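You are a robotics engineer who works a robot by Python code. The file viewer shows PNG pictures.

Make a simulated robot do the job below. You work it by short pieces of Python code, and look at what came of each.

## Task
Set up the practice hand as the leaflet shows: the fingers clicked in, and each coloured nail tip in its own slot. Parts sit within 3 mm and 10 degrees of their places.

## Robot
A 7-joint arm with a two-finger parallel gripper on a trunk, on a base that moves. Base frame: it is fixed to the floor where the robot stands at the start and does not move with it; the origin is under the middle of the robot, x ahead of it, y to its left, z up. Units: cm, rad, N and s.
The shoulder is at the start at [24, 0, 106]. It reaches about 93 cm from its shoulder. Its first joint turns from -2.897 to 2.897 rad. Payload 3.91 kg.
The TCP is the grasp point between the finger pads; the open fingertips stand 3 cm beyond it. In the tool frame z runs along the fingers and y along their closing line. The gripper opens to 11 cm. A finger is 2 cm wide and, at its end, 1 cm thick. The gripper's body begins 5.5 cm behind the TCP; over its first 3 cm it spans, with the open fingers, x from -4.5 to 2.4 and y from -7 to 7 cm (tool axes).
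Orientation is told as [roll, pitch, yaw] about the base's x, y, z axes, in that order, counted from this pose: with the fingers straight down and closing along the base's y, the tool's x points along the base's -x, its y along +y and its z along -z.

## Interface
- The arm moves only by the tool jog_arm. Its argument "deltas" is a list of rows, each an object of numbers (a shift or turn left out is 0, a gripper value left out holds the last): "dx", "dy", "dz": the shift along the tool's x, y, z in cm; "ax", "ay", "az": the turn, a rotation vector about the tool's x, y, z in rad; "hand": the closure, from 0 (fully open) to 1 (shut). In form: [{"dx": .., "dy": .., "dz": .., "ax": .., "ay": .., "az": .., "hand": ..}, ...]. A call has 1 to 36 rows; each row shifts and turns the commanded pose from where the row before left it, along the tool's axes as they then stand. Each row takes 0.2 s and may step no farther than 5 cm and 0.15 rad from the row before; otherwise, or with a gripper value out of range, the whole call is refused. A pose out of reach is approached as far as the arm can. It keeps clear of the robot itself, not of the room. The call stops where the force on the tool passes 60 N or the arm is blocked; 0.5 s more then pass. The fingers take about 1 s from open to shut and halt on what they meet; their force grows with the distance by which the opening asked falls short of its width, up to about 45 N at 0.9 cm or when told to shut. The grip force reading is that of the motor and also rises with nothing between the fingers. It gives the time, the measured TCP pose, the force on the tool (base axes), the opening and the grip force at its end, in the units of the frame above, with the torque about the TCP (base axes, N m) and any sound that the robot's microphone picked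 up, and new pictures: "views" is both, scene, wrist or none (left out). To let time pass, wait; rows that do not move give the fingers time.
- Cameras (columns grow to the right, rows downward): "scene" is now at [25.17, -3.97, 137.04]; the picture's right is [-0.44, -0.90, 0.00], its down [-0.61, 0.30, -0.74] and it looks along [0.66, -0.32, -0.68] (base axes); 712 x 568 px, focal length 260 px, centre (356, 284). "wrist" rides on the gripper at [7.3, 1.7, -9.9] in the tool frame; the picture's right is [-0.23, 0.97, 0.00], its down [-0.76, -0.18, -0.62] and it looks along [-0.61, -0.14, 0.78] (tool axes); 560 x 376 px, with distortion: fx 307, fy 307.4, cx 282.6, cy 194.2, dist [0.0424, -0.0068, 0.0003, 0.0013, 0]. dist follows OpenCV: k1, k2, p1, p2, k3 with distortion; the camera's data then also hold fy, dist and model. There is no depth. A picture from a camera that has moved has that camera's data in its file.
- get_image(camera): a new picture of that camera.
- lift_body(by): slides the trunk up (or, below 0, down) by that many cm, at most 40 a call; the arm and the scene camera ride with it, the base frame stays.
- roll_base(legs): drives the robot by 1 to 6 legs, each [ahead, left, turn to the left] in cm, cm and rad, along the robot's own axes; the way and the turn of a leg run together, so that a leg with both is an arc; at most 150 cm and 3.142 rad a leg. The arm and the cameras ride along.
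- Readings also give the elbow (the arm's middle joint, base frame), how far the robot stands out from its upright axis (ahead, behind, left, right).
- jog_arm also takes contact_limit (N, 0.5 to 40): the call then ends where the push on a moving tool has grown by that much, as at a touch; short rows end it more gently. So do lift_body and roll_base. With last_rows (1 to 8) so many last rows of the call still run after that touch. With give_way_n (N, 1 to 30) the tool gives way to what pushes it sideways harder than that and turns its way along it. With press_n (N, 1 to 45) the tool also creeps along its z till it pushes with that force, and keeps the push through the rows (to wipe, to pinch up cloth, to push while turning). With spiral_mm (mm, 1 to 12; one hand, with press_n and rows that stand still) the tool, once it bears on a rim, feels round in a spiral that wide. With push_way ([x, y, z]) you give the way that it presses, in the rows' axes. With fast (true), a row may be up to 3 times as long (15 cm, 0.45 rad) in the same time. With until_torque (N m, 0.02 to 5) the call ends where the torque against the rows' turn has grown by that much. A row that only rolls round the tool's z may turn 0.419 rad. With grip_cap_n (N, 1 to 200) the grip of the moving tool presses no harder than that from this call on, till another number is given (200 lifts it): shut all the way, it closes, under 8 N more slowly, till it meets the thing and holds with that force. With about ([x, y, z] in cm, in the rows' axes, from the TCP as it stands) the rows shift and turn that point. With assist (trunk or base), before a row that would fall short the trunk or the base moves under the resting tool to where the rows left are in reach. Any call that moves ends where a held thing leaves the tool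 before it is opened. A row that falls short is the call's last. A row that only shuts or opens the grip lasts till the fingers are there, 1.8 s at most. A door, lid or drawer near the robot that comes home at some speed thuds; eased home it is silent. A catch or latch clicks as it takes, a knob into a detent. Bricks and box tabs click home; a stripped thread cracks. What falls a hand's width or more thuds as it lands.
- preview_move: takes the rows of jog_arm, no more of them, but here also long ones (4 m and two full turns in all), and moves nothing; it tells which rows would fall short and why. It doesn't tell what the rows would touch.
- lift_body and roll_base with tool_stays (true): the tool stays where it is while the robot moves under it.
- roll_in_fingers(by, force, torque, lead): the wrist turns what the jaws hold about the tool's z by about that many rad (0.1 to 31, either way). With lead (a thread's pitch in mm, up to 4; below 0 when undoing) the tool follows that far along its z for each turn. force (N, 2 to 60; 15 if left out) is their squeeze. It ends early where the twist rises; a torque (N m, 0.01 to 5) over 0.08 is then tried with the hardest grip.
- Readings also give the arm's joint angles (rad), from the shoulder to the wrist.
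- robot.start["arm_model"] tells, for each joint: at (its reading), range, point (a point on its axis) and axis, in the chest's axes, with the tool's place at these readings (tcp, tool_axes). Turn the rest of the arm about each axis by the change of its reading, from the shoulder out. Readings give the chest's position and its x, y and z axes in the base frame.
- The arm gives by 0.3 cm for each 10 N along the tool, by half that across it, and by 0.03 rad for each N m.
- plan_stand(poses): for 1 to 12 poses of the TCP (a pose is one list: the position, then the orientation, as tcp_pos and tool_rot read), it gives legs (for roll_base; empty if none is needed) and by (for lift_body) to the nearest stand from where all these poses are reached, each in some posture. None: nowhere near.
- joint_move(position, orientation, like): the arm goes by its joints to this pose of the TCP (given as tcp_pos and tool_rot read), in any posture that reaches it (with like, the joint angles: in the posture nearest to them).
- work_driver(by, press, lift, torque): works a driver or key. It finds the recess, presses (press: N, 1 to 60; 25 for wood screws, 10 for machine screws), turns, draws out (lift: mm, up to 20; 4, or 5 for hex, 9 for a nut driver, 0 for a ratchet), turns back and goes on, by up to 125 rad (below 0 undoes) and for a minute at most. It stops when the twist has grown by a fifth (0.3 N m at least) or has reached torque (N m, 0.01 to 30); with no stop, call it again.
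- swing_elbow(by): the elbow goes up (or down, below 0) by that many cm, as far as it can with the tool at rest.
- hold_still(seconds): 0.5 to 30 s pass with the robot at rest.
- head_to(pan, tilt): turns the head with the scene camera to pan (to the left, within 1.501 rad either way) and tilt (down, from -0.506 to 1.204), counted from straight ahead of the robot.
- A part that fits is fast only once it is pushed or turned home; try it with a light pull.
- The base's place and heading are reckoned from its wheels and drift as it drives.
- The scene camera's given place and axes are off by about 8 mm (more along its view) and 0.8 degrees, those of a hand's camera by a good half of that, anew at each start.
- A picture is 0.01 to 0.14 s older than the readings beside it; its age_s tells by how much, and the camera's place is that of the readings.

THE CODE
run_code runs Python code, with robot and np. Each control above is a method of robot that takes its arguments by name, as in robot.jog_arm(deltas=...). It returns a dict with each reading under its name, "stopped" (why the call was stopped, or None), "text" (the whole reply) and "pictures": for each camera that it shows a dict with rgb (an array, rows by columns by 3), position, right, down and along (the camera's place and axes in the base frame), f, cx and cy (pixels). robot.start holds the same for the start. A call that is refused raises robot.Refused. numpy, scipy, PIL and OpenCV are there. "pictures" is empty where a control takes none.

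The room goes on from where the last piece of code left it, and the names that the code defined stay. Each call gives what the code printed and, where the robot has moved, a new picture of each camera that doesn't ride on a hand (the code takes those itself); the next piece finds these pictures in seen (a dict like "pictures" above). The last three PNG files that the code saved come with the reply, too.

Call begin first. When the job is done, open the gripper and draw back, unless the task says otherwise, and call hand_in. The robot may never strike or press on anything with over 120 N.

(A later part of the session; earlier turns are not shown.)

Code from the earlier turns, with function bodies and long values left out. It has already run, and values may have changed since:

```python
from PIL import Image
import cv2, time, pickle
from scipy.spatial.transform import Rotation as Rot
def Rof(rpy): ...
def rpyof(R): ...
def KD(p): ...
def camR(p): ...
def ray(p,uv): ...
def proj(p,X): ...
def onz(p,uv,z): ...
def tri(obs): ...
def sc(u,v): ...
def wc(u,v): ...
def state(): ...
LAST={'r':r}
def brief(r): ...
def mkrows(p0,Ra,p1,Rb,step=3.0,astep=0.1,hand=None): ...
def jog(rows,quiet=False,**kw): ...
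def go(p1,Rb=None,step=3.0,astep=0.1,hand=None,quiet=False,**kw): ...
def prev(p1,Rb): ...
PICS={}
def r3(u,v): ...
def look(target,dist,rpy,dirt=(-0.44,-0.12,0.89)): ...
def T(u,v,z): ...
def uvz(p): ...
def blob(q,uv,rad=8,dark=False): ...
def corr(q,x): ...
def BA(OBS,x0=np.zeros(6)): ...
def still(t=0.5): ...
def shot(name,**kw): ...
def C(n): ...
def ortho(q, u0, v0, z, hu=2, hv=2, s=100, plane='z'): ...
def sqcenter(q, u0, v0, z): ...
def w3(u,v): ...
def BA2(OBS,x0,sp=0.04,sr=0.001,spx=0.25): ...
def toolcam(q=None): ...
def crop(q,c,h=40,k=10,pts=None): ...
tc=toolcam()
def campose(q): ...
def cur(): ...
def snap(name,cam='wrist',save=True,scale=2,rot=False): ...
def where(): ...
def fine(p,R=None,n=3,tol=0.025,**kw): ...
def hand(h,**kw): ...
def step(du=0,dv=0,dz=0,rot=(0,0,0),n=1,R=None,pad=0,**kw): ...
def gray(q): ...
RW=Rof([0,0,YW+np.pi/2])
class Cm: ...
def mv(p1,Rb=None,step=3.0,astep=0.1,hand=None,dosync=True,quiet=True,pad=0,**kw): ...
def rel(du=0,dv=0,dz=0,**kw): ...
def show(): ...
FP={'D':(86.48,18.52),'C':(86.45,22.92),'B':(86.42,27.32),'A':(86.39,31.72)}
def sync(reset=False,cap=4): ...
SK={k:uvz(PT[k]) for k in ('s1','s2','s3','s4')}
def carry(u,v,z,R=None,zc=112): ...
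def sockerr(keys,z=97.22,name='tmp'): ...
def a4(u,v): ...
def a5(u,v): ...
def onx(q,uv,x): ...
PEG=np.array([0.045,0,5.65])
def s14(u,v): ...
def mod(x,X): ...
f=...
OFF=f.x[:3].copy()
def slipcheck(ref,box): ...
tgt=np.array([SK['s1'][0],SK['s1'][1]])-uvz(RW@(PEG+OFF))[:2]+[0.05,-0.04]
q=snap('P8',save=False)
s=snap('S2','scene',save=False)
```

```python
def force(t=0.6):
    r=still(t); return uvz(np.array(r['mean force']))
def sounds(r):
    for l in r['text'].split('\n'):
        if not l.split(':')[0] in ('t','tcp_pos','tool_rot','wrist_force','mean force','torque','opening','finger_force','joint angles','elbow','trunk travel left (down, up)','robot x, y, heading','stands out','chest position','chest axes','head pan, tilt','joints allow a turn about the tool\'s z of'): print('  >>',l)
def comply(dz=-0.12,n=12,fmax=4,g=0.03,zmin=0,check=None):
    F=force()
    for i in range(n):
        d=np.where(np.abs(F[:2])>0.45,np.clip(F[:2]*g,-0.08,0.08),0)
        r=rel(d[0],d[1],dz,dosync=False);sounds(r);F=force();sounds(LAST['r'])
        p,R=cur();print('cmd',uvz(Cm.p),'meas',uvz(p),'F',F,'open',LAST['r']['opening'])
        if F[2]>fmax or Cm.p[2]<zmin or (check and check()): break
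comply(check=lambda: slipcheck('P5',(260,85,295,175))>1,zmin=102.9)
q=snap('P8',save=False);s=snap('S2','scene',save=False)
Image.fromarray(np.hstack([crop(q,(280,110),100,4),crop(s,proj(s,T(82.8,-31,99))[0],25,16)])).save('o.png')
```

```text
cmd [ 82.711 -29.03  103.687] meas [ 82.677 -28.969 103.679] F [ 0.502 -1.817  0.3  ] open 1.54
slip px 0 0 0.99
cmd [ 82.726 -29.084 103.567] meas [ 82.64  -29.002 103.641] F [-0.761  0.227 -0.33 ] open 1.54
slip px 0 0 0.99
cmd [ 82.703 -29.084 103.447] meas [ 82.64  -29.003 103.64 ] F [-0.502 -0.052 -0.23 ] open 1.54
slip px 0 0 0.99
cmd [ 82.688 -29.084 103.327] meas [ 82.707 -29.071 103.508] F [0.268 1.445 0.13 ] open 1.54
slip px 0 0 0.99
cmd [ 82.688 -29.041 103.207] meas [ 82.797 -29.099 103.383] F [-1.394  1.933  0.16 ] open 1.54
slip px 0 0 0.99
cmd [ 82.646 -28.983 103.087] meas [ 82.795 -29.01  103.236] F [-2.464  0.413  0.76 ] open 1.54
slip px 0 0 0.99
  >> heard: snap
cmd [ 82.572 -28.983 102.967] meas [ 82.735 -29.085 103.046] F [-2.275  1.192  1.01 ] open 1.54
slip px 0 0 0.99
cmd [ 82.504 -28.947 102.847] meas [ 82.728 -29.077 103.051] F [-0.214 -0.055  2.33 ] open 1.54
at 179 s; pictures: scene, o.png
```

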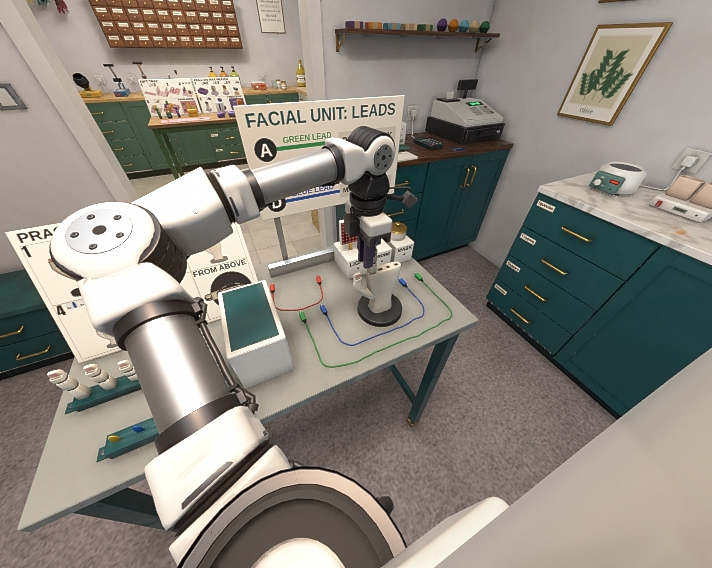

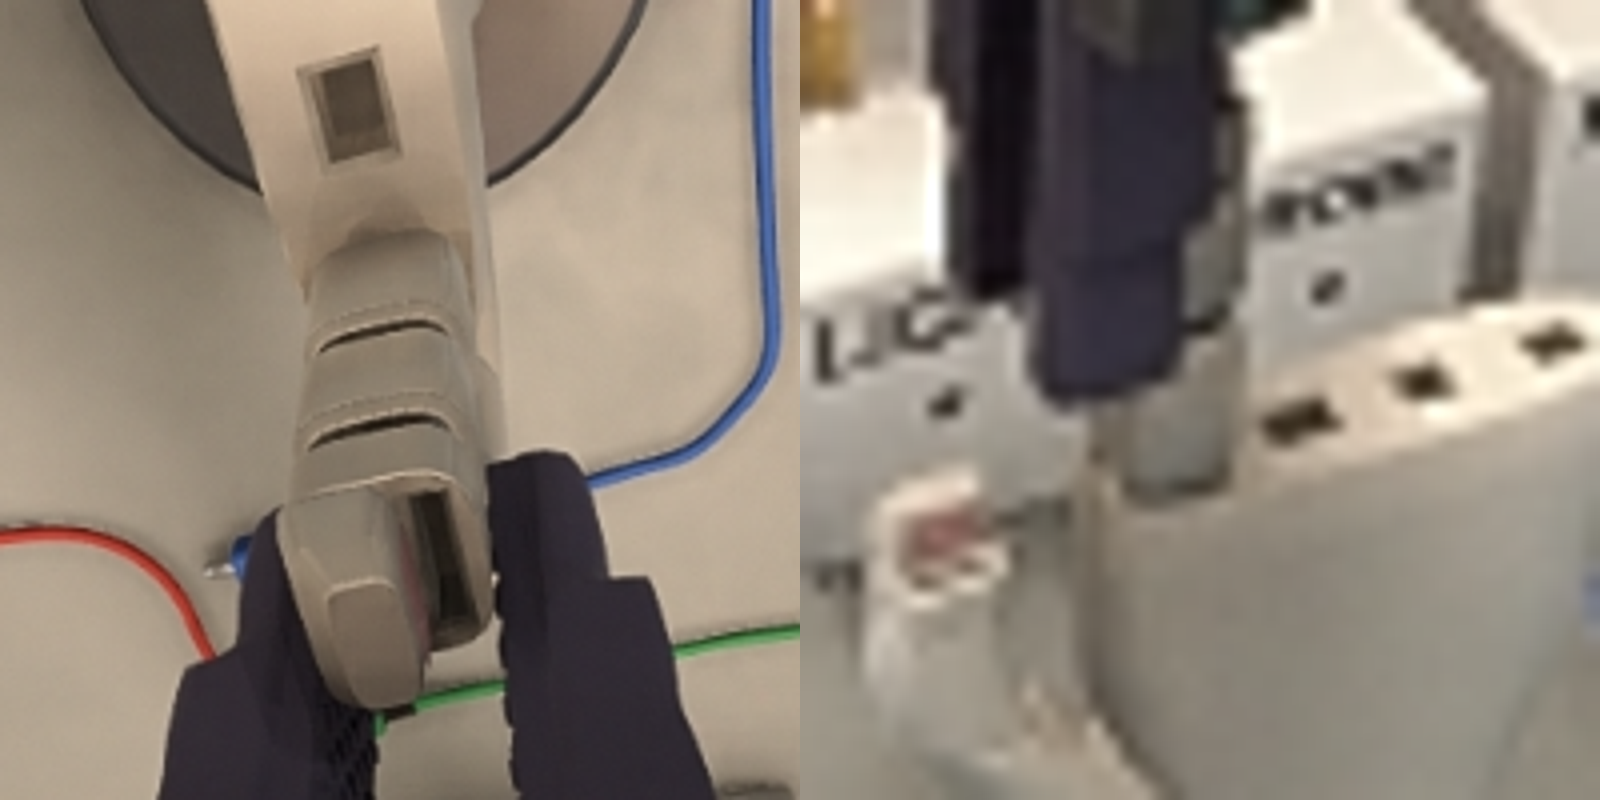

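```python
comply(dz=-0.08,n=3,fmax=6)
print('pull')
for i in range(7):
    rel(dz=0.08,dosync=False);F=force();p,R=cur();print(uvz(Cm.p),uvz(p),F);sounds(LAST['r'])
    if F[2]<-2: break
slipcheck('P5',(260,85,295,175))
q=snap('P9',save=False);s=snap('S2','scene',save=False)
Image.fromarray(np.hstack([crop(q,(280,110),100,4),crop(s,proj(s,T(82.8,-31,99))[0],25,16)])).save('o.png')
```

```text
cmd [ 82.504 -28.947 102.767] meas [ 82.72  -29.068 103.048] F [ 2.926 -1.437  5.19 ] open 1.54
cmd [ 82.584 -28.99  102.687] meas [ 82.726 -29.074 103.047] F [0.839 0.12  4.86 ] open 1.54
cmd [ 82.609 -28.99  102.607] meas [ 82.725 -29.066 103.046] F [0.565 0.054 6.85 ] open 1.54
pull
[ 82.609 -28.99  102.687] [ 82.717 -29.07  103.046] [0.679 0.063 6.88 ]
[ 82.609 -28.99  102.767] [ 82.721 -29.076 103.049] [0.112 0.104 4.28 ]
[ 82.609 -28.99  102.847] [ 82.719 -29.073 103.05 ] [ 0.184 -0.04   2.68 ]
[ 82.609 -28.99  102.927] [ 82.729 -29.066 103.043] [-0.99  -2.426  0.28 ]
[ 82.609 -28.99  103.007] [ 82.738 -29.069 103.044] [-1.225 -2.956 -2.1  ]
slip px 0 0 0.99
at 187 s; pictures: scene, o.png
```

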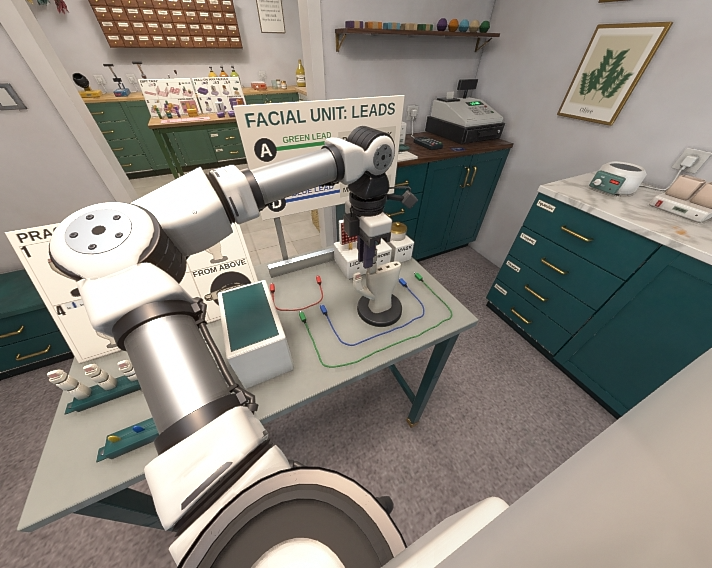

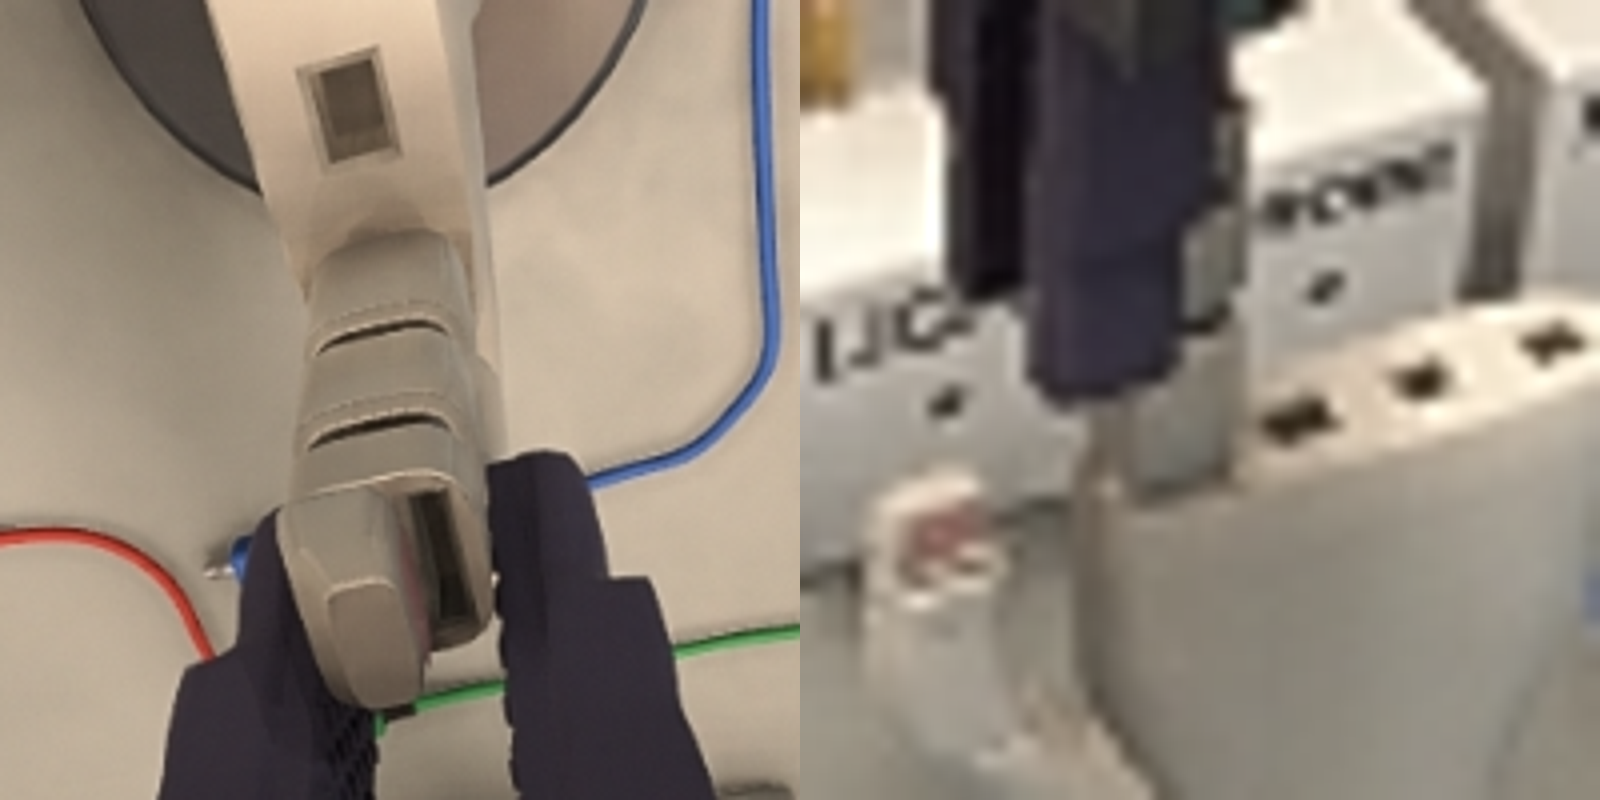

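```python
rel(-0.03,-0.07,-0.08,dosync=False);print(force())
hand(0.66,quiet=True);sounds(LAST['r']);sync(True);show()
rel(dz=4,step=1,contact_limit=6);rel(dv=-4,dz=2.5);show()
q=snap('I1',scale=3)
```

```text
[-0.012 -0.472  2.63 ]
cmd [ 82.763 -29.114 103.043] meas [ 82.763 -29.114 103.043] mrad [-3.667  0.185 -2.688] F [-0.052 -0.061  0.02 ] T [0.028 0.042 0.04 ] open 3.77 0.2
cmd [ 82.641 -33.107 109.461] meas [ 82.496 -33.071 109.324] mrad [-2.097  0.616 -3.055] F [ 0.033 -0.063  0.07 ] T [ 0.022 -0.003  0.   ] open 3.77 0.2
at 194 s; pictures: scene, I1.png
```

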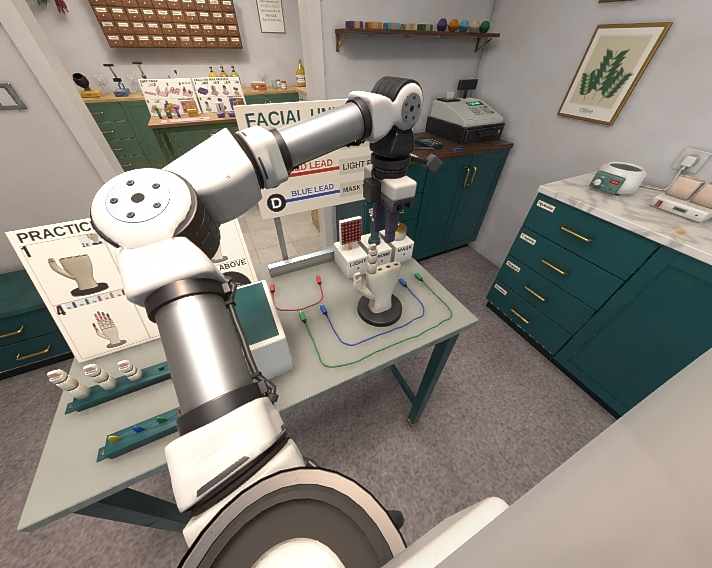

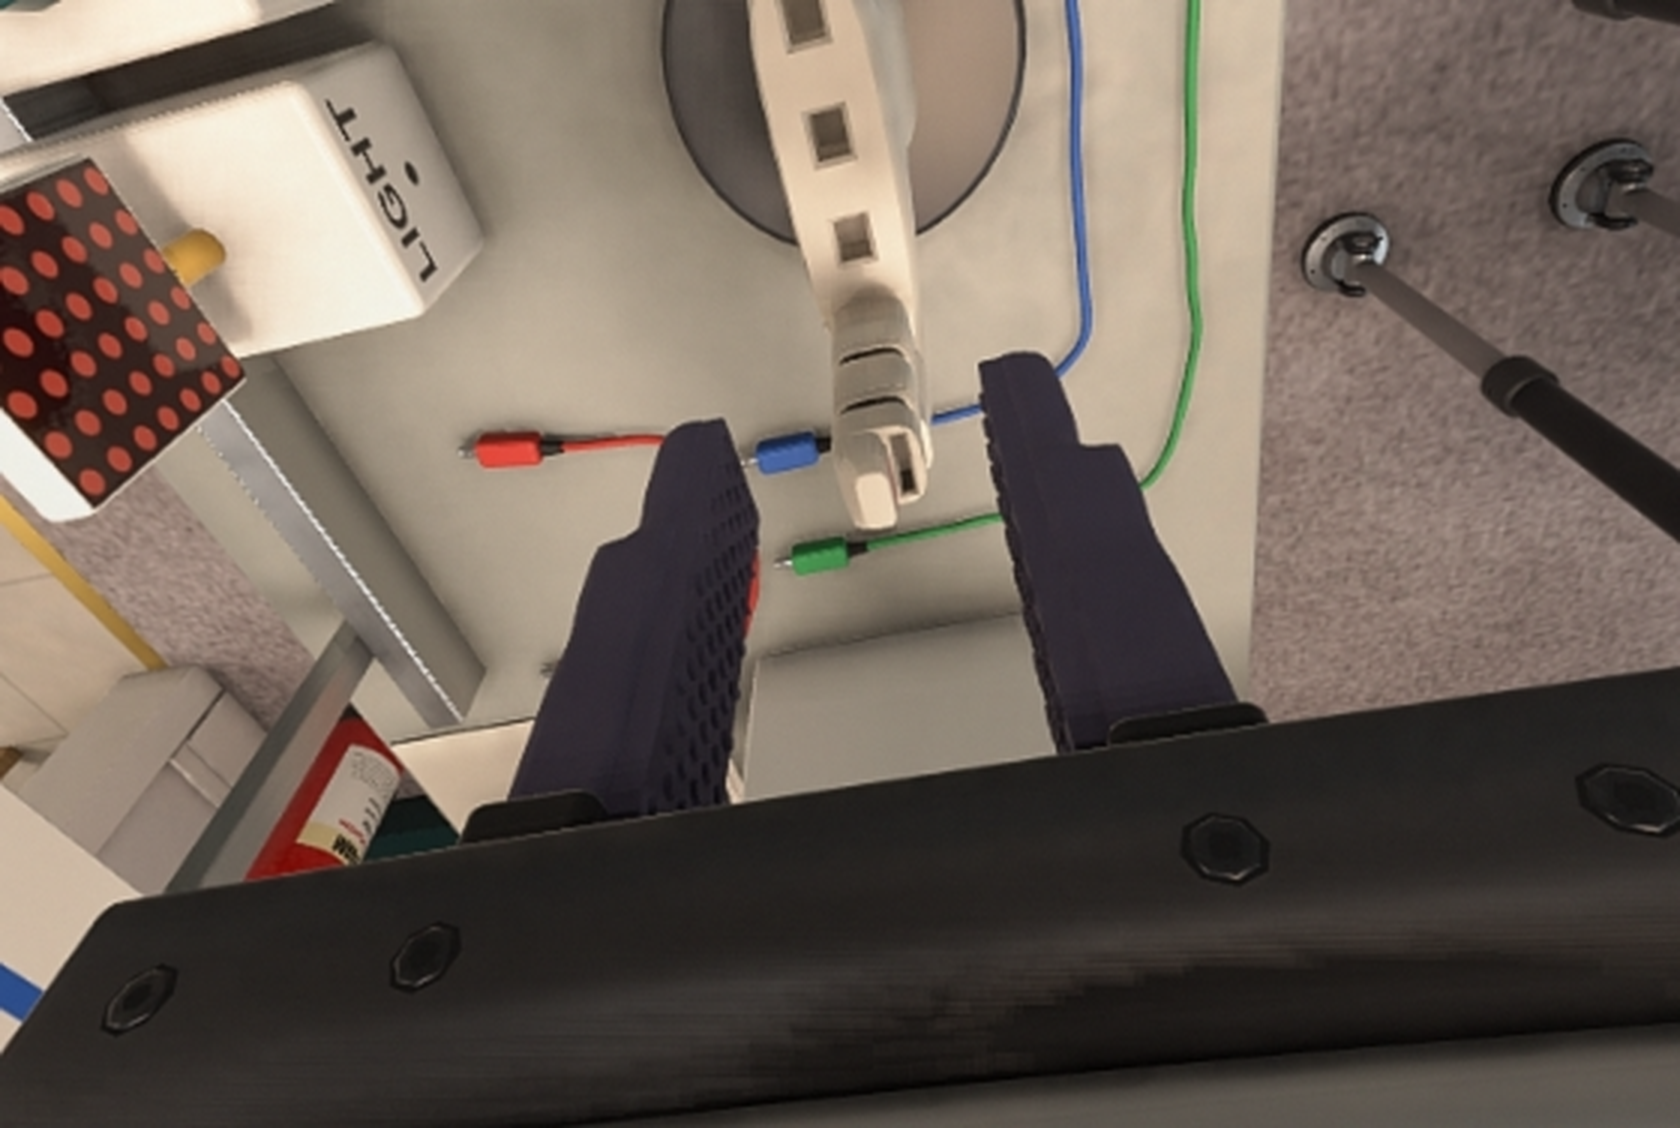

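```python
u,v=FP['A']
carry(u,v,99,zc=110);mv(T(u,v,97),RW);mv(T(u,v,96.5),RW);show()
q=snap('P1',save=False)
o1=ortho(C('P1'),u,v,92.2,2,2,200)
for z in (93,91,89.2):
    mv(T(u,v,z),RW,step=1,contact_limit=5);show()
q=snap('A2',save=False)
Image.fromarray(np.hstack([o1,crop(q,(285,160),100,4)])).save('o.png')
```

```text
cmd [86.385 31.698 96.529] meas [86.37  31.632 96.615] mrad [-2.537 -1.896 -0.948] F [0.019 0.124 0.16 ] T [-0.006 -0.013  0.   ] open 3.77 0.0
cmd [86.378 31.692 93.052] meas [86.344 31.609 93.208] mrad [-3.068 -0.307 -1.637] F [-0.203 -0.264 -0.07 ] T [0.009 0.035 0.02 ] open 3.77 0.1
cmd [86.419 31.759 91.022] meas [86.507 31.875 91.086] mrad [-3.184  0.408 -3.316] F [ 0.435 -0.088 -0.07 ] T [-0.009 -0.035  0.01 ] open 3.77 0.2
cmd [86.425 31.726 89.189] meas [86.529 31.744 89.157] mrad [ 1.725 -2.598  2.636] F [-0.013  0.155 -0.44 ] T [0.038 0.013 0.03 ] open 3.77 0.2
at 209 s; pictures: scene, o.png
```

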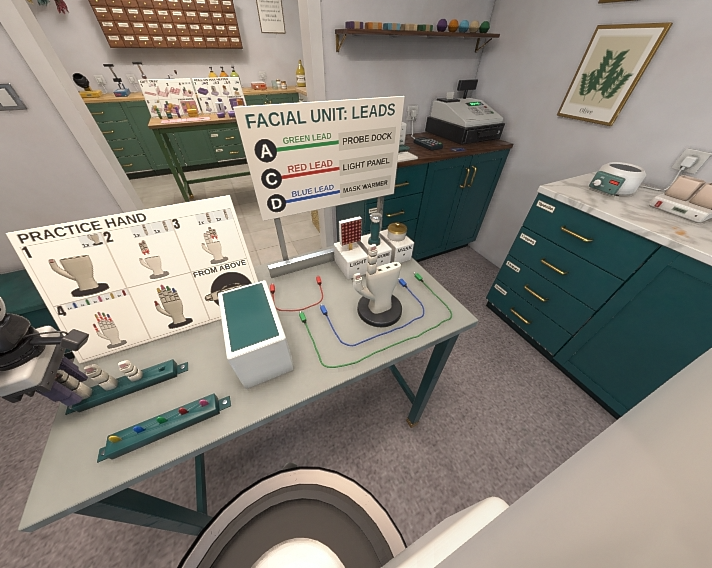

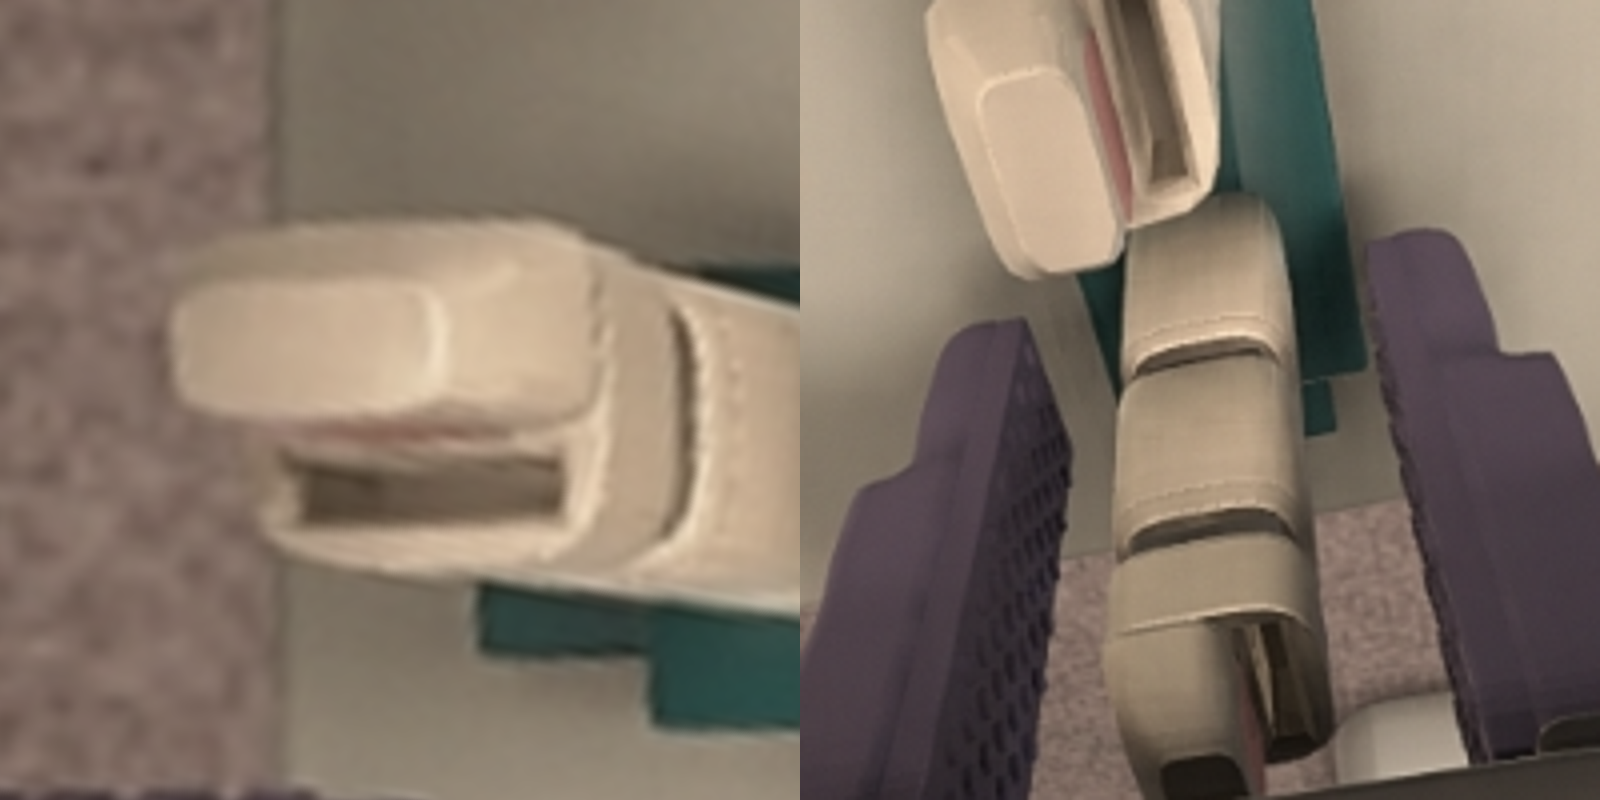

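```python
r=jog([dict(hand=1.0),{},{},{}],grip_cap_n=20,quiet=True);still();show()
q=snap('A3',save=False)
BOX=(265,125,300,215)
def smooth(p1,Rb=None,vmax=1.2,**kw):
    # eased rows, at most vmax cm a row
    Rb=Cm.R if Rb is None else Rb; p1=np.array(p1,float); d=p1-Cm.p
    rv=Rot.from_matrix(Cm.R.T@Rb).as_rotvec()
    L=max(np.linalg.norm(d),np.linalg.norm(rv)*20)
    n=int(max(3,np.ceil(L/vmax*1.3)+2)); w=np.minimum(1,np.minimum(np.arange(1,n+1),np.arange(n,0,-1))/4.5); w/=w.sum()
    if n>36:
        mid=Cm.p+d/2; smooth(mid,Cm.R@Rot.from_rotvec(rv/2).as_matrix(),vmax,**kw); return smooth(p1,Rb,vmax,**kw)
    rows=[];R=Cm.R.copy()
    for a in w:
        s=R.T@(d*a); rows.append(dict(dx=s[0],dy=s[1],dz=s[2],ax=rv[0]*a,ay=rv[1]*a,az=rv[2]*a)); R=R@Rot.from_rotvec(rv*a).as_matrix()
    r=jog(rows,quiet=True,**kw); sounds(r); Cm.p,Cm.R=p1,Rb; sync(bool(r['stopped'])); return r
rel(dz=2,step=0.4,contact_limit=10);show();slipcheck('A3',BOX)
smooth(T(u,v,100),RW,1.0);show();slipcheck('A3',BOX)
q=snap('A4',save=False)
smooth(T(u,v,112),RW,1.0);show();slipcheck('A4',BOX)
smooth(T(u-1,v-15,112),RW,1.0);show();slipcheck('A4',BOX)
q=snap('A5',save=False)
Image.fromarray(np.hstack([crop(PICS['A4'],(285,160),100,4),crop(q,(285,160),100,4)])).save('o.png')
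```

```text
cmd [86.425 31.726 89.189] meas [86.534 31.735 89.167] mrad [ 1.727 -2.684  2.583] F [-0.092  0.137 -0.37 ] T [ 0.    0.   -0.03] open 1.75 18.0
cmd [86.384 31.727 91.179] meas [86.26  31.729 91.147] mrad [ 2.049 -1.332  2.396] F [-0.117 -0.265 -0.58 ] T [ 0.001 -0.032  0.01 ] open 1.75 17.7
slip px 0 0 0.99
cmd [ 86.379  31.747 100.014] meas [ 86.347  31.826 100.055] mrad [ 2.939 -2.163  1.608] F [-0.373  0.121  0.1  ] T [-0.026  0.044 -0.02 ] open 1.75 17.6
slip px 0 0 0.95
cmd [ 86.406  31.714 112.011] meas [ 86.455  31.695 112.044] mrad [ 1.624 -1.105  1.406] F [-0.173 -0.317 -0.61 ] T [-0.022  0.003  0.02 ] open 1.75 18.0
slip px 0 0 0.99
cmd [ 85.372  16.747 111.989] meas [ 85.317  16.828 111.956] mrad [ 0.517 -1.198  3.336] F [ 0.127 -0.592 -0.31 ] T [0.066 0.024 0.   ] open 1.75 17.8
slip px 0 0 0.98
at 227 s; pictures: scene, o.png
```

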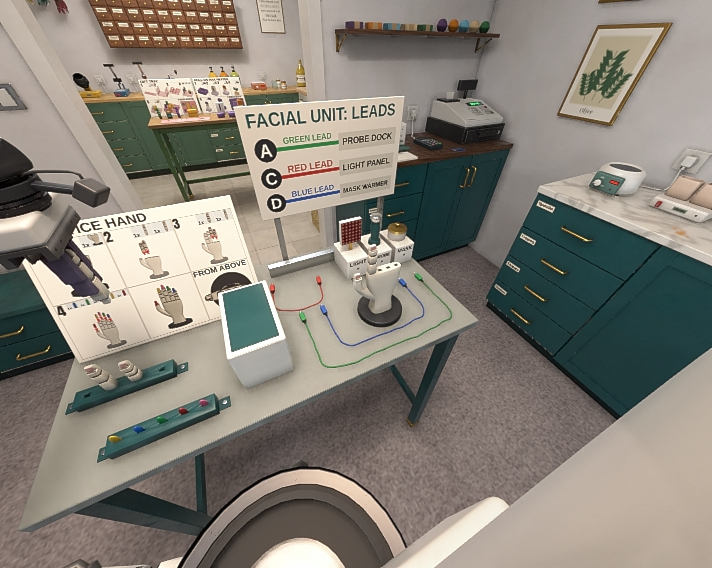

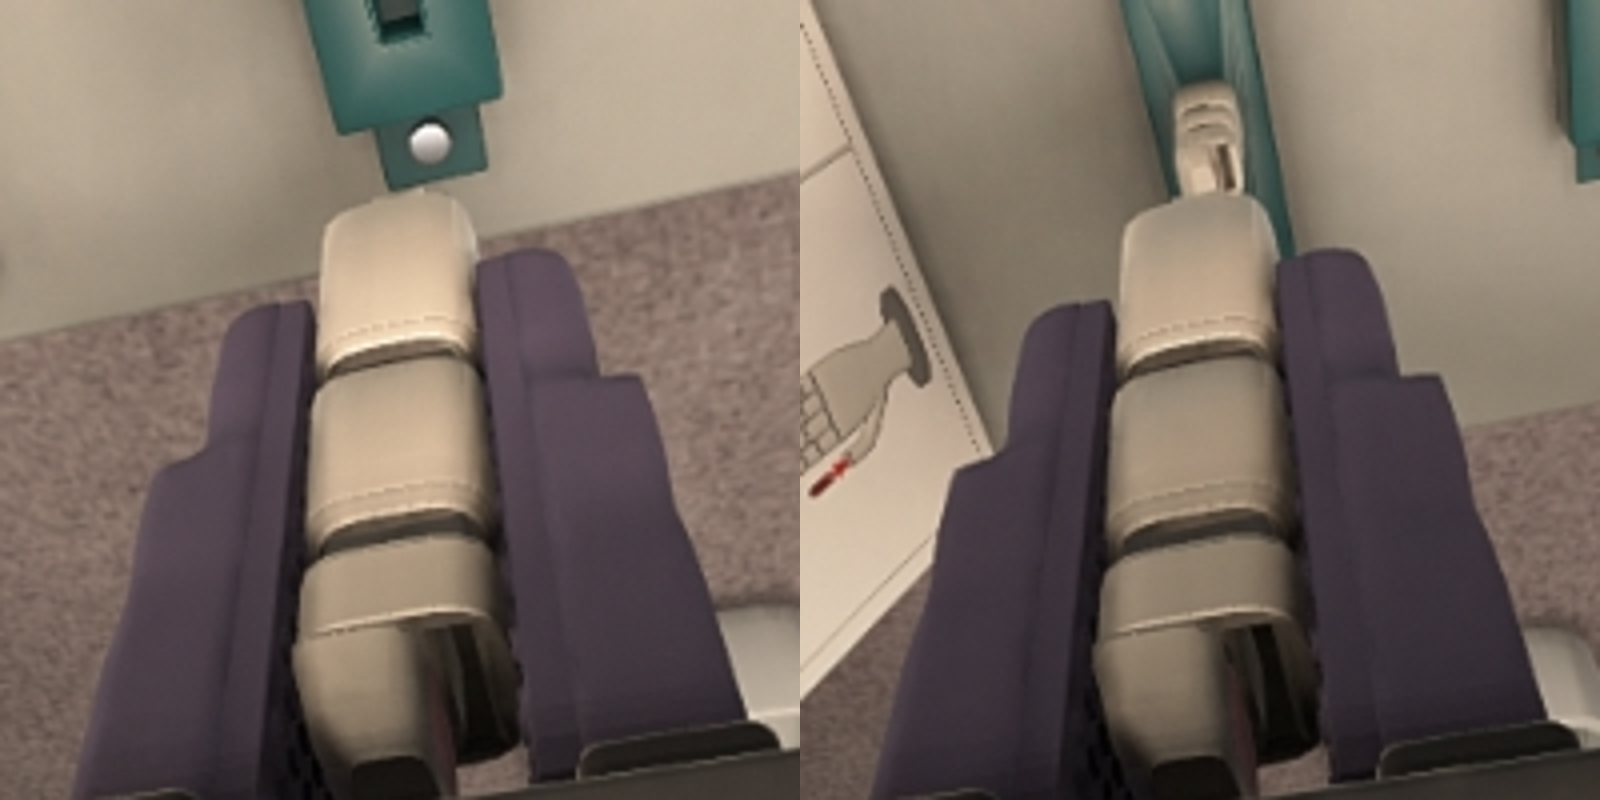

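```python
for (a,b) in [(84.5,0),(83.5,-17),(SK['s2'][0],SK['s2'][1])]:
    smooth(T(a,b,113.5),RW,1.0);show()
    if slipcheck('A4',BOX)>1: break
q=snap('A5',scale=3)
```

```text
cmd [ 84.527   0.04  113.446] meas [ 84.608   0.161 113.284] mrad [ 1.295 -2.631  2.54 ] F [-0.157 -0.067 -0.33 ] T [ 0.007 -0.019  0.   ] open 1.75 16.9
slip px 0 0 0.93
cmd [ 83.519 -17.03  113.443] meas [ 83.577 -17.12  113.272] mrad [ 2.147 -3.532  0.925] F [-0.063 -0.033 -0.59 ] T [ 0.016 -0.015  0.01 ] open 1.75 17.6
slip px 0 0 0.92
cmd [ 82.832 -33.08  113.448] meas [ 82.949 -32.978 113.293] mrad [-0.21  -2.789  1.654] F [-0.191 -0.238 -0.54 ] T [0.019 0.007 0.03 ] open 1.75 17.8
slip px 0 0 0.91
at 244 s; pictures: scene, A5.png
```

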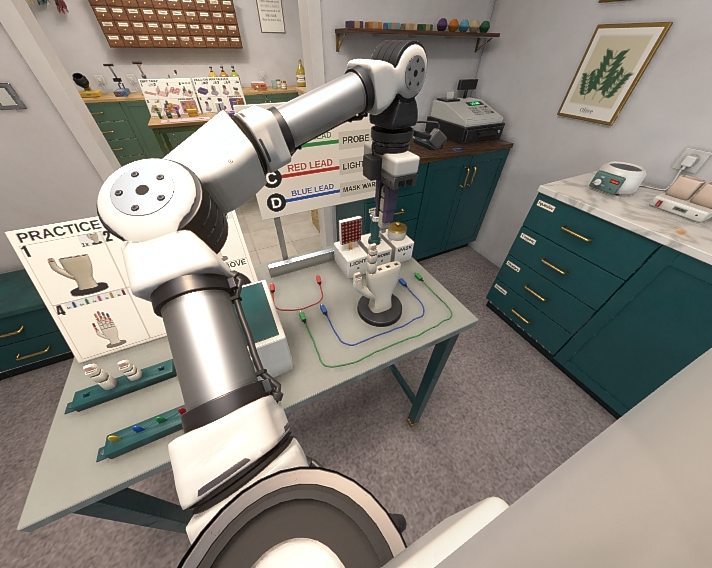

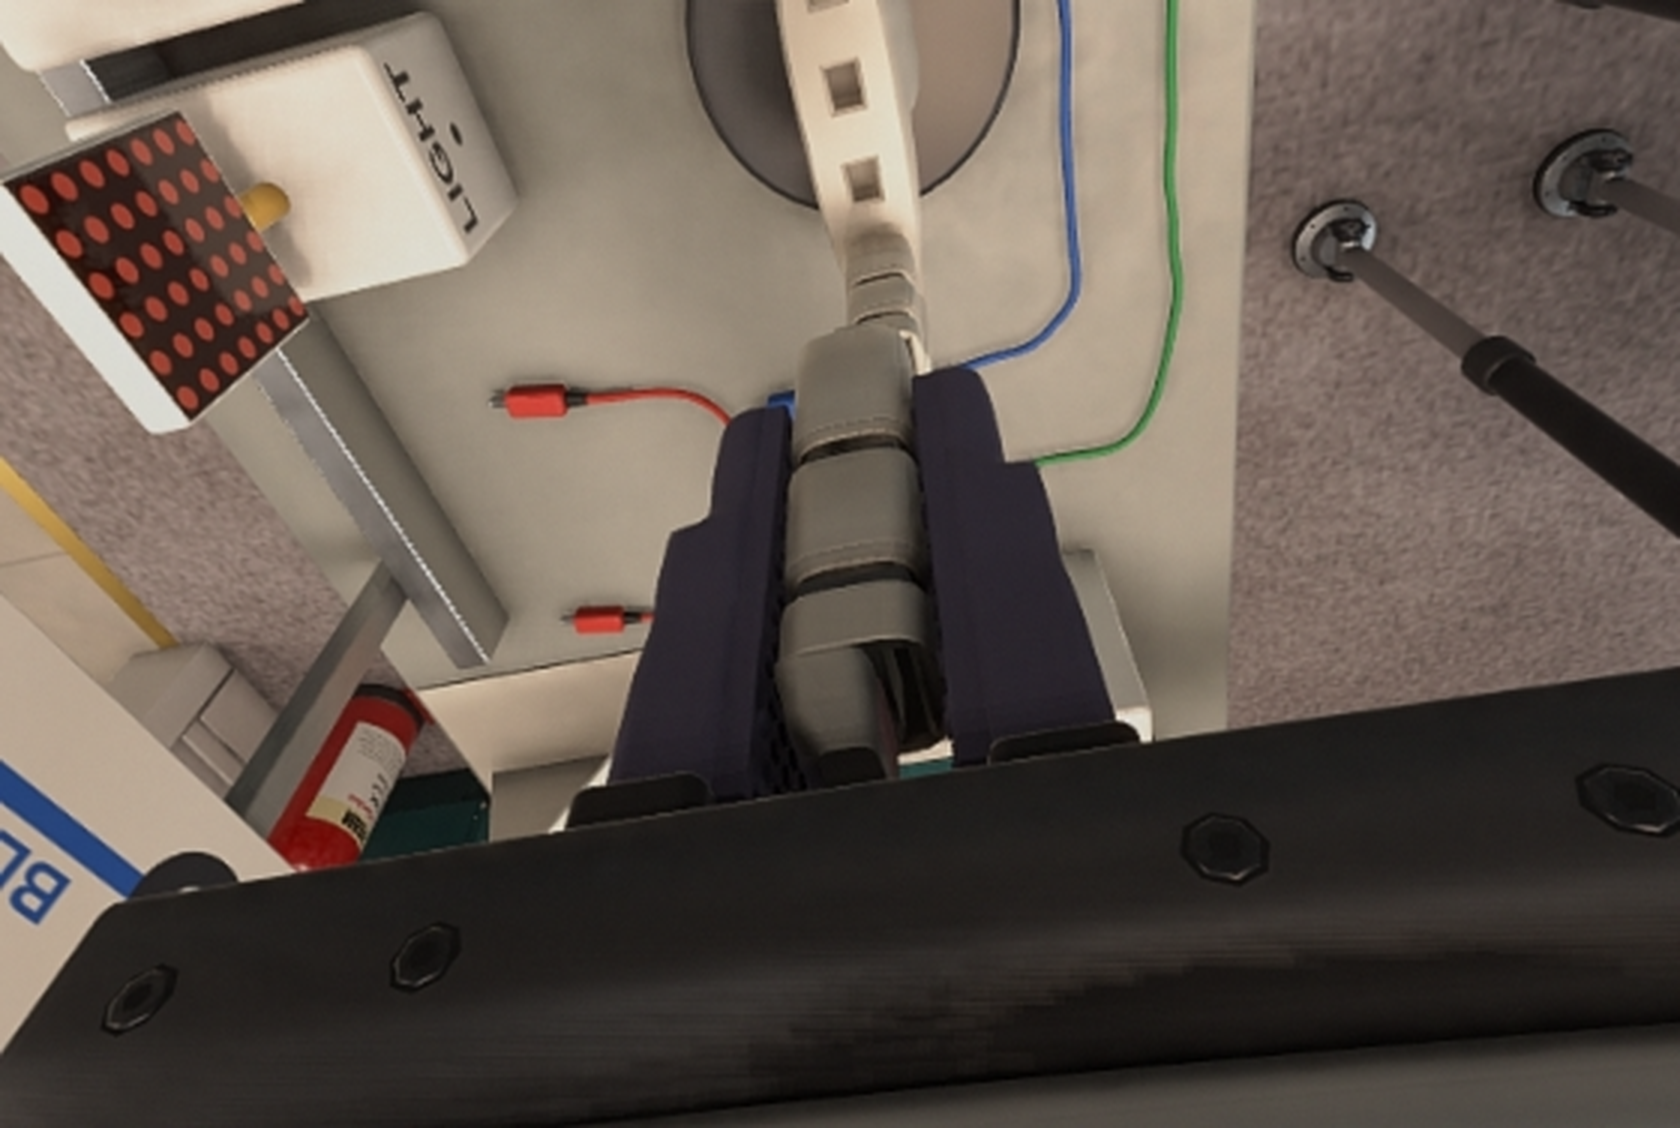

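```python
for c in [(425,187),(372,198)]: print(onz(tc,(185+(c[0]+.5)/4-.5,60+(c[1]+.5)/4-.5),5.8))
sk=SK['s2']
smooth(T(sk[0],sk[1]-0.3,108),RW,0.8,contact_limit=4);show();sockerr(['s2','s3'])
smooth(T(sk[0],sk[1]-0.15,104.5),RW,0.6,contact_limit=4);show();sockerr(['s2','s3','s4']);slipcheck('A4',BOX)
smooth(T(sk[0],sk[1],103.7),RW,0.3,contact_limit=3);show();sockerr(['s2','s3','s4']);slipcheck('A4',BOX)
q=snap('A6',save=False);s=snap('S2','scene',save=False)
Image.fromarray(np.hstack([crop(q,(283,90),50,8),crop(s,proj(s,T(82.8,-33,99))[0],25,16)])).save('o.png')
```

```text
[0.581 0.377 5.8  ]
[ 0.593 -0.35   5.8  ]
cmd [ 82.811 -33.398 107.961] meas [ 82.865 -33.349 107.844] mrad [ 1.49  -1.624  1.435] F [ 0.099 -0.336 -0.29 ] T [ 0.032 -0.031  0.01 ] open 1.75 17.7
s2 seen [ 82.767 -33.033] 0.85 first socket - tcp [-0.099  0.315]
s3 seen [ 82.775 -35.341] 0.86 first socket - tcp [-0.096  0.306]
cmd [ 82.813 -33.267 104.456] meas [ 82.874 -33.275 104.325] mrad [ 0.372 -1.226  2.939] F [ 0.077 -0.068 -0.41 ] T [-0.015 -0.016  0.05 ] open 1.75 18.1
s2 seen [ 82.798 -33.109] 1.68 first socket - tcp [-0.075  0.166]
s3 seen [ 82.679 -35.364] 0.87 first socket - tcp [-0.2    0.209]
s4 seen [ 82.697 -37.655] 0.86 first socket - tcp [-0.185  0.212]
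slip px 0 0 0.9
cmd [ 82.813 -33.098 103.642] meas [ 82.874 -33.05  103.468] mrad [ 0.764 -1.615  2.754] F [ 0.196  0.017 -0.45 ] T [ 0.    0.   -0.02] open 1.75 17.7
s2 seen [ 82.794 -33.105] 1.68 first socket - tcp [-0.08  -0.056]
s3 seen [ 82.675 -35.381] 0.86 first socket - tcp [-0.204 -0.032]
s4 seen [ 82.688 -37.663] 0.85 first socket - tcp [-0.194 -0.021]
slip px 0 0 0.89
at 252 s; pictures: scene, o.png
```

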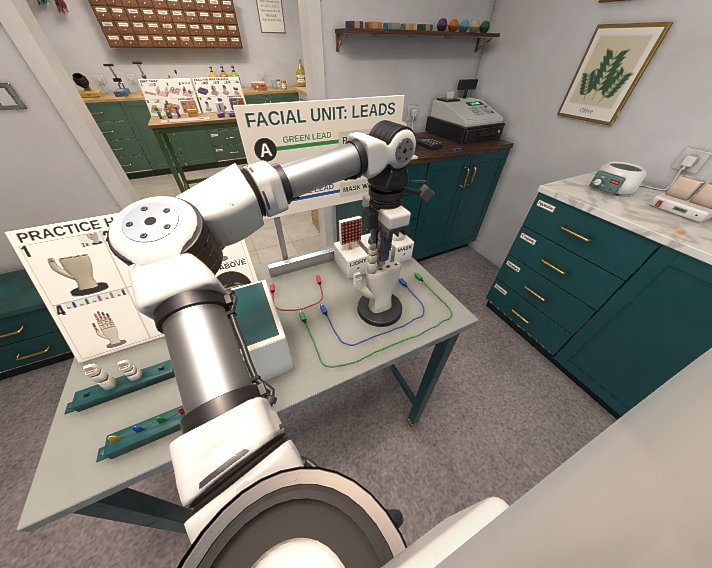

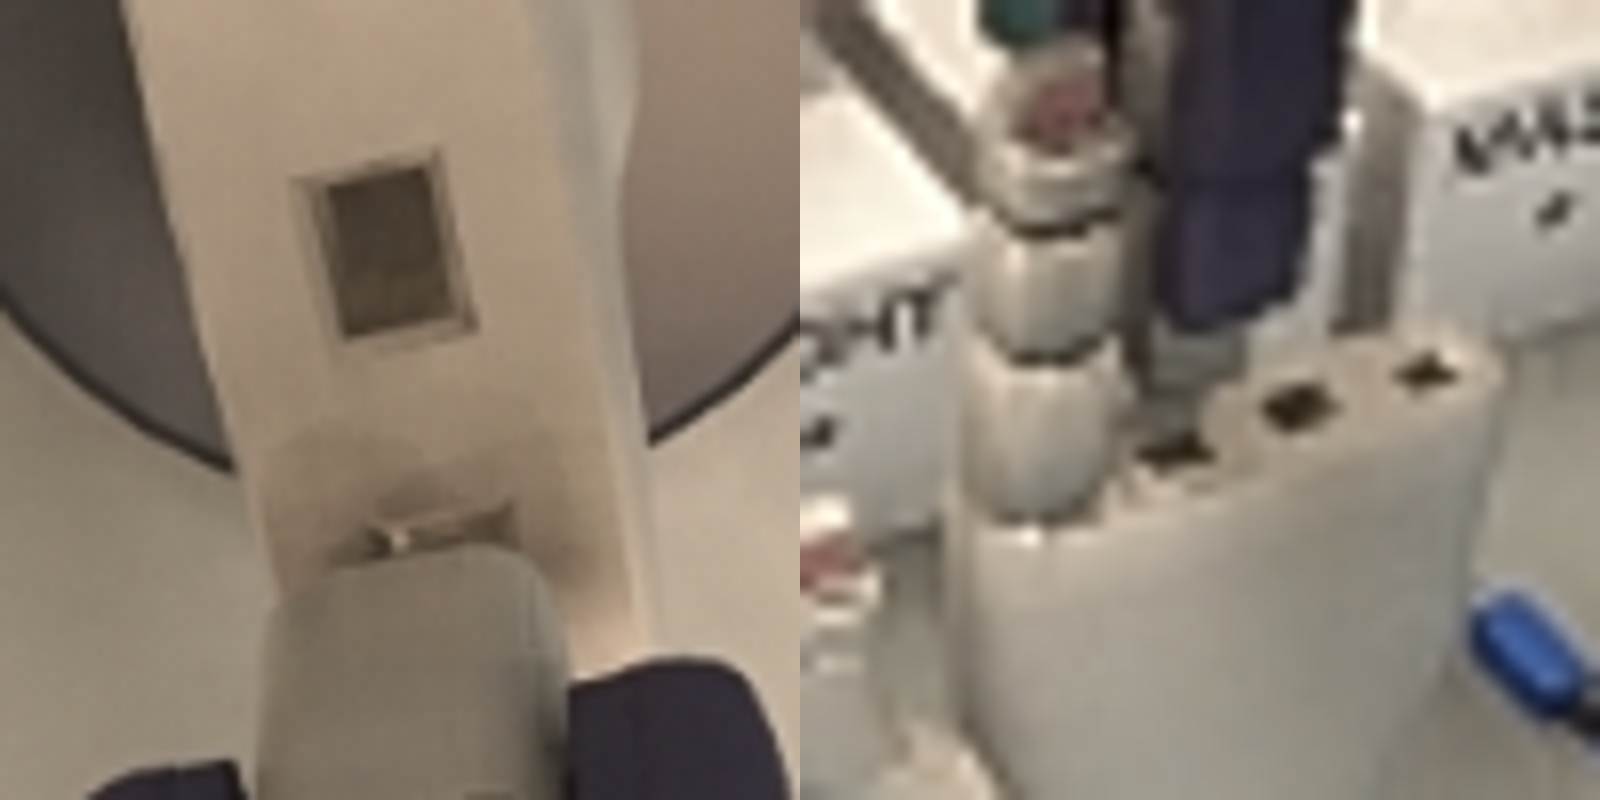

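```python
rel(-0.19,0.06,-0.2,step=0.1,dosync=False);still();show();e=sockerr(['s2','s3','s4'])
d=np.mean(e[1:],0)-[0,-0.1];print(d)
rel(d[0]*0.7,d[1]*0.7,-0.15,step=0.1,dosync=False);still();sockerr(['s2','s3','s4'])
comply(n=16,fmax=5,check=lambda: slipcheck('A4',BOX)>1,zmin=101.3)
```

```text
cmd [ 82.623 -33.038 103.442] meas [ 82.854 -33.074 103.458] mrad [ 2.28  -0.818  1.968] F [-0.102  0.048 -0.49 ] T [-0.019 -0.007  0.   ] open 1.75 18.0
s2 seen [ 82.793 -33.094] 1.66 first socket - tcp [-0.061 -0.02 ]
s3 seen [ 82.782 -35.454] 0.86 first socket - tcp [-0.077 -0.081]
s4 seen [ 82.792 -37.734] 0.84 first socket - tcp [-0.071 -0.068]
[-0.074  0.025]
s2 seen [ 82.798 -33.082] 1.64 first socket - tcp [ 0.057 -0.029]
s3 seen [ 82.722 -35.459] 0.86 first socket - tcp [-0.025 -0.108]
s4 seen [ 82.746 -37.769] 0.85 first socket - tcp [-0.004 -0.125]
cmd [ 82.572 -33.02  103.172] meas [ 82.89  -32.999 103.225] F [ 0.056  0.169 -0.16 ] open 1.75
slip px 0 0 0.89
cmd [ 82.572 -33.02  103.052] meas [ 82.695 -33.039 102.924] F [-0.035  1.283 -0.04 ] open 1.75
slip px 0 0 0.89
cmd [ 82.572 -32.982 102.932] meas [ 82.728 -33.003 102.905] F [-0.306  0.942 -0.26 ] open 1.75
slip px 0 0 0.89
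cmd [ 82.572 -32.953 102.812] meas [ 82.704 -33.101 102.779] F [0.392 0.151 0.04 ] open 1.75
slip px 0 0 0.89
cmd [ 82.572 -32.953 102.692] meas [ 82.825 -33.027 102.672] F [ 0.06   0.159 -0.62 ] open 1.75
slip px 0 0 0.89
cmd [ 82.572 -32.953 102.572] meas [ 82.718 -32.979 102.467] F [-0.188  0.05  -0.43 ] open 1.75
slip px 0 0 0.89
cmd [ 82.572 -32.953 102.452] meas [ 82.678 -33.142 102.337] F [-0.067  0.157 -0.33 ] open 1.75
slip px 0 0 0.89
cmd [ 82.572 -32.953 102.332] meas [ 82.69  -32.87  102.239] F [-0.224  0.239 -0.29 ] open 1.75
slip px 0 0 0.89
cmd [ 82.572 -32.953 102.212] meas [ 82.618 -33.055 102.055] F [0.571 1.904 0.26 ] open 1.75
slip px 0 0 0.88
  >> heard: snap
cmd [ 82.589 -32.896 102.092] meas [ 82.766 -33.037 102.026] F [3.685 0.566 0.35 ] open 1.75
slip px 0 0 0.89
cmd [ 82.669 -32.879 101.972] meas [ 82.774 -33.033 102.025] F [1.578 0.576 2.05 ] open 1.75
slip px 0 0 0.89
cmd [ 82.716 -32.862 101.852] meas [ 82.775 -33.025 102.025] F [ 0.128 -1.632  2.85 ] open 1.75
slip px 0 0 0.89
cmd [ 82.716 -32.911 101.732] meas [ 82.773 -33.027 102.023] F [ 0.481 -2.292  6.64 ] open 1.75
at 270 s; pictures: scene
```

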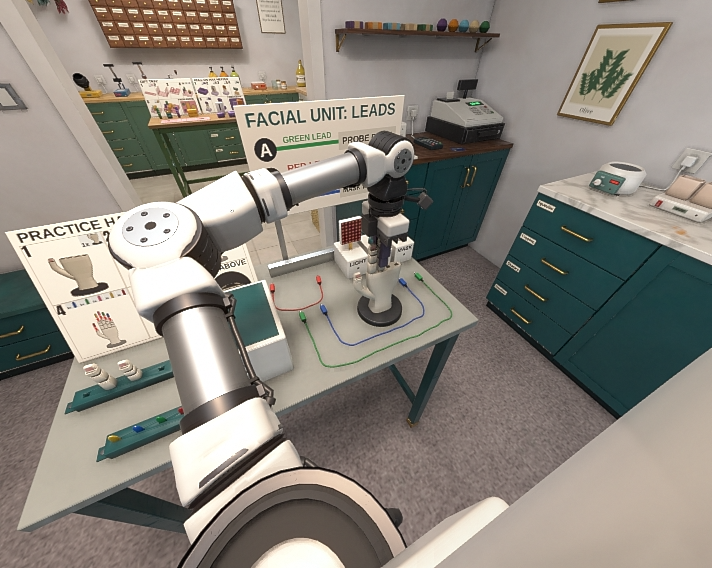

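```python
def pulltest(lim=-1.8):
    F=force()
    for i in range(9):
        d=np.where(np.abs(F[:2])>0.8,np.clip(F[:2]*0.02,-0.06,0.06),0)
        r=rel(d[0],d[1],0.08,dosync=False);sounds(r);F=force();p,R=cur();print('pull',uvz(Cm.p),uvz(p),F)
        if F[2]<lim: break
    rel(dz=-0.08,dosync=False);print(force())
def release(h=0.66,up=8):
    r=hand(h,quiet=True);sounds(r);sync(True);show()
    rel(dz=up,step=1,contact_limit=6);show()
pulltest();release(up=9)
rel(dv=-3);q=snap('I2',scale=2)
u,v=FP['B']
carry(u,v,99,zc=112);mv(T(u,v,97),RW);mv(T(u,v,95.5),RW);show()
q=snap('P1',save=False)
o1=ortho(C('P1'),u,v,90.9,2,2,200)
for z in (93,91,89.1):
    mv(T(u,v,z),RW,step=1,contact_limit=5);show()
q=snap('B2',save=False)
Image.fromarray(np.hstack([o1,crop(q,(285,160),100,4)])).save('o.png')
```

```text
pull [ 82.716 -32.956 101.812] [ 82.777 -33.017 102.021] [ 0.668 -2.161  7.   ]
pull [ 82.716 -32.999 101.892] [ 82.782 -33.027 102.023] [-0.943  0.884  4.49 ]
pull [ 82.697 -32.981 101.972] [ 82.781 -33.034 102.014] [-2.116  1.547  2.43 ]
pull [ 82.655 -32.95  102.052] [ 82.777 -33.034 102.022] [-0.15  0.36  2.39]
pull [ 82.655 -32.95  102.132] [ 82.777 -33.033 102.022] [0.03  0.096 2.58 ]
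pull [ 82.655 -32.95  102.212] [ 82.774 -33.031 102.013] [ 0.146 -0.171  0.34 ]
pull [ 82.655 -32.95  102.292] [ 82.704 -32.898 102.061] [-2.514  1.798 -4.82 ]
[-0.424  0.56  -3.   ]
cmd [ 82.692 -32.9   102.059] meas [ 82.692 -32.9   102.059] mrad [ 1.094 -0.861  1.992] F [0.375 0.049 0.12 ] T [-0.009 -0.003 -0.06 ] open 3.79 0.1
cmd [ 82.716 -32.858 111.176] meas [ 82.74  -32.816 111.292] mrad [3.256 1.346 0.879] F [0.058 0.074 0.01 ] T [-0.019 -0.007  0.02 ] open 3.79 0.1
cmd [86.399 27.307 95.476] meas [86.336 27.266 95.402] mrad [ 2.683 -1.553  1.971] F [-0.75   0.315  0.46 ] T [ 0.018  0.038 -0.05 ] open 3.79 0.2
cmd [86.42  27.341 92.991] meas [86.42  27.403 92.964] mrad [ 0.412 -0.445  1.427] F [-0.209  0.435 -0.04 ] T [-0.013  0.006 -0.01 ] open 3.79 0.0
cmd [86.422 27.272 91.026] meas [86.427 27.128 91.105] mrad [ 0.342 -1.291  2.025] F [-0.089  0.159  0.03 ] T [-0.025 -0.02  -0.01 ] open 3.79 0.0
cmd [86.39  27.285 89.114] meas [86.301 27.181 89.156] mrad [2.489 1.092 3.038] F [ 0.106  0.059 -0.18 ] T [ 0.013 -0.006  0.02 ] open 3.79 0.1
at 299 s; pictures: scene, I2.png, o.png
```

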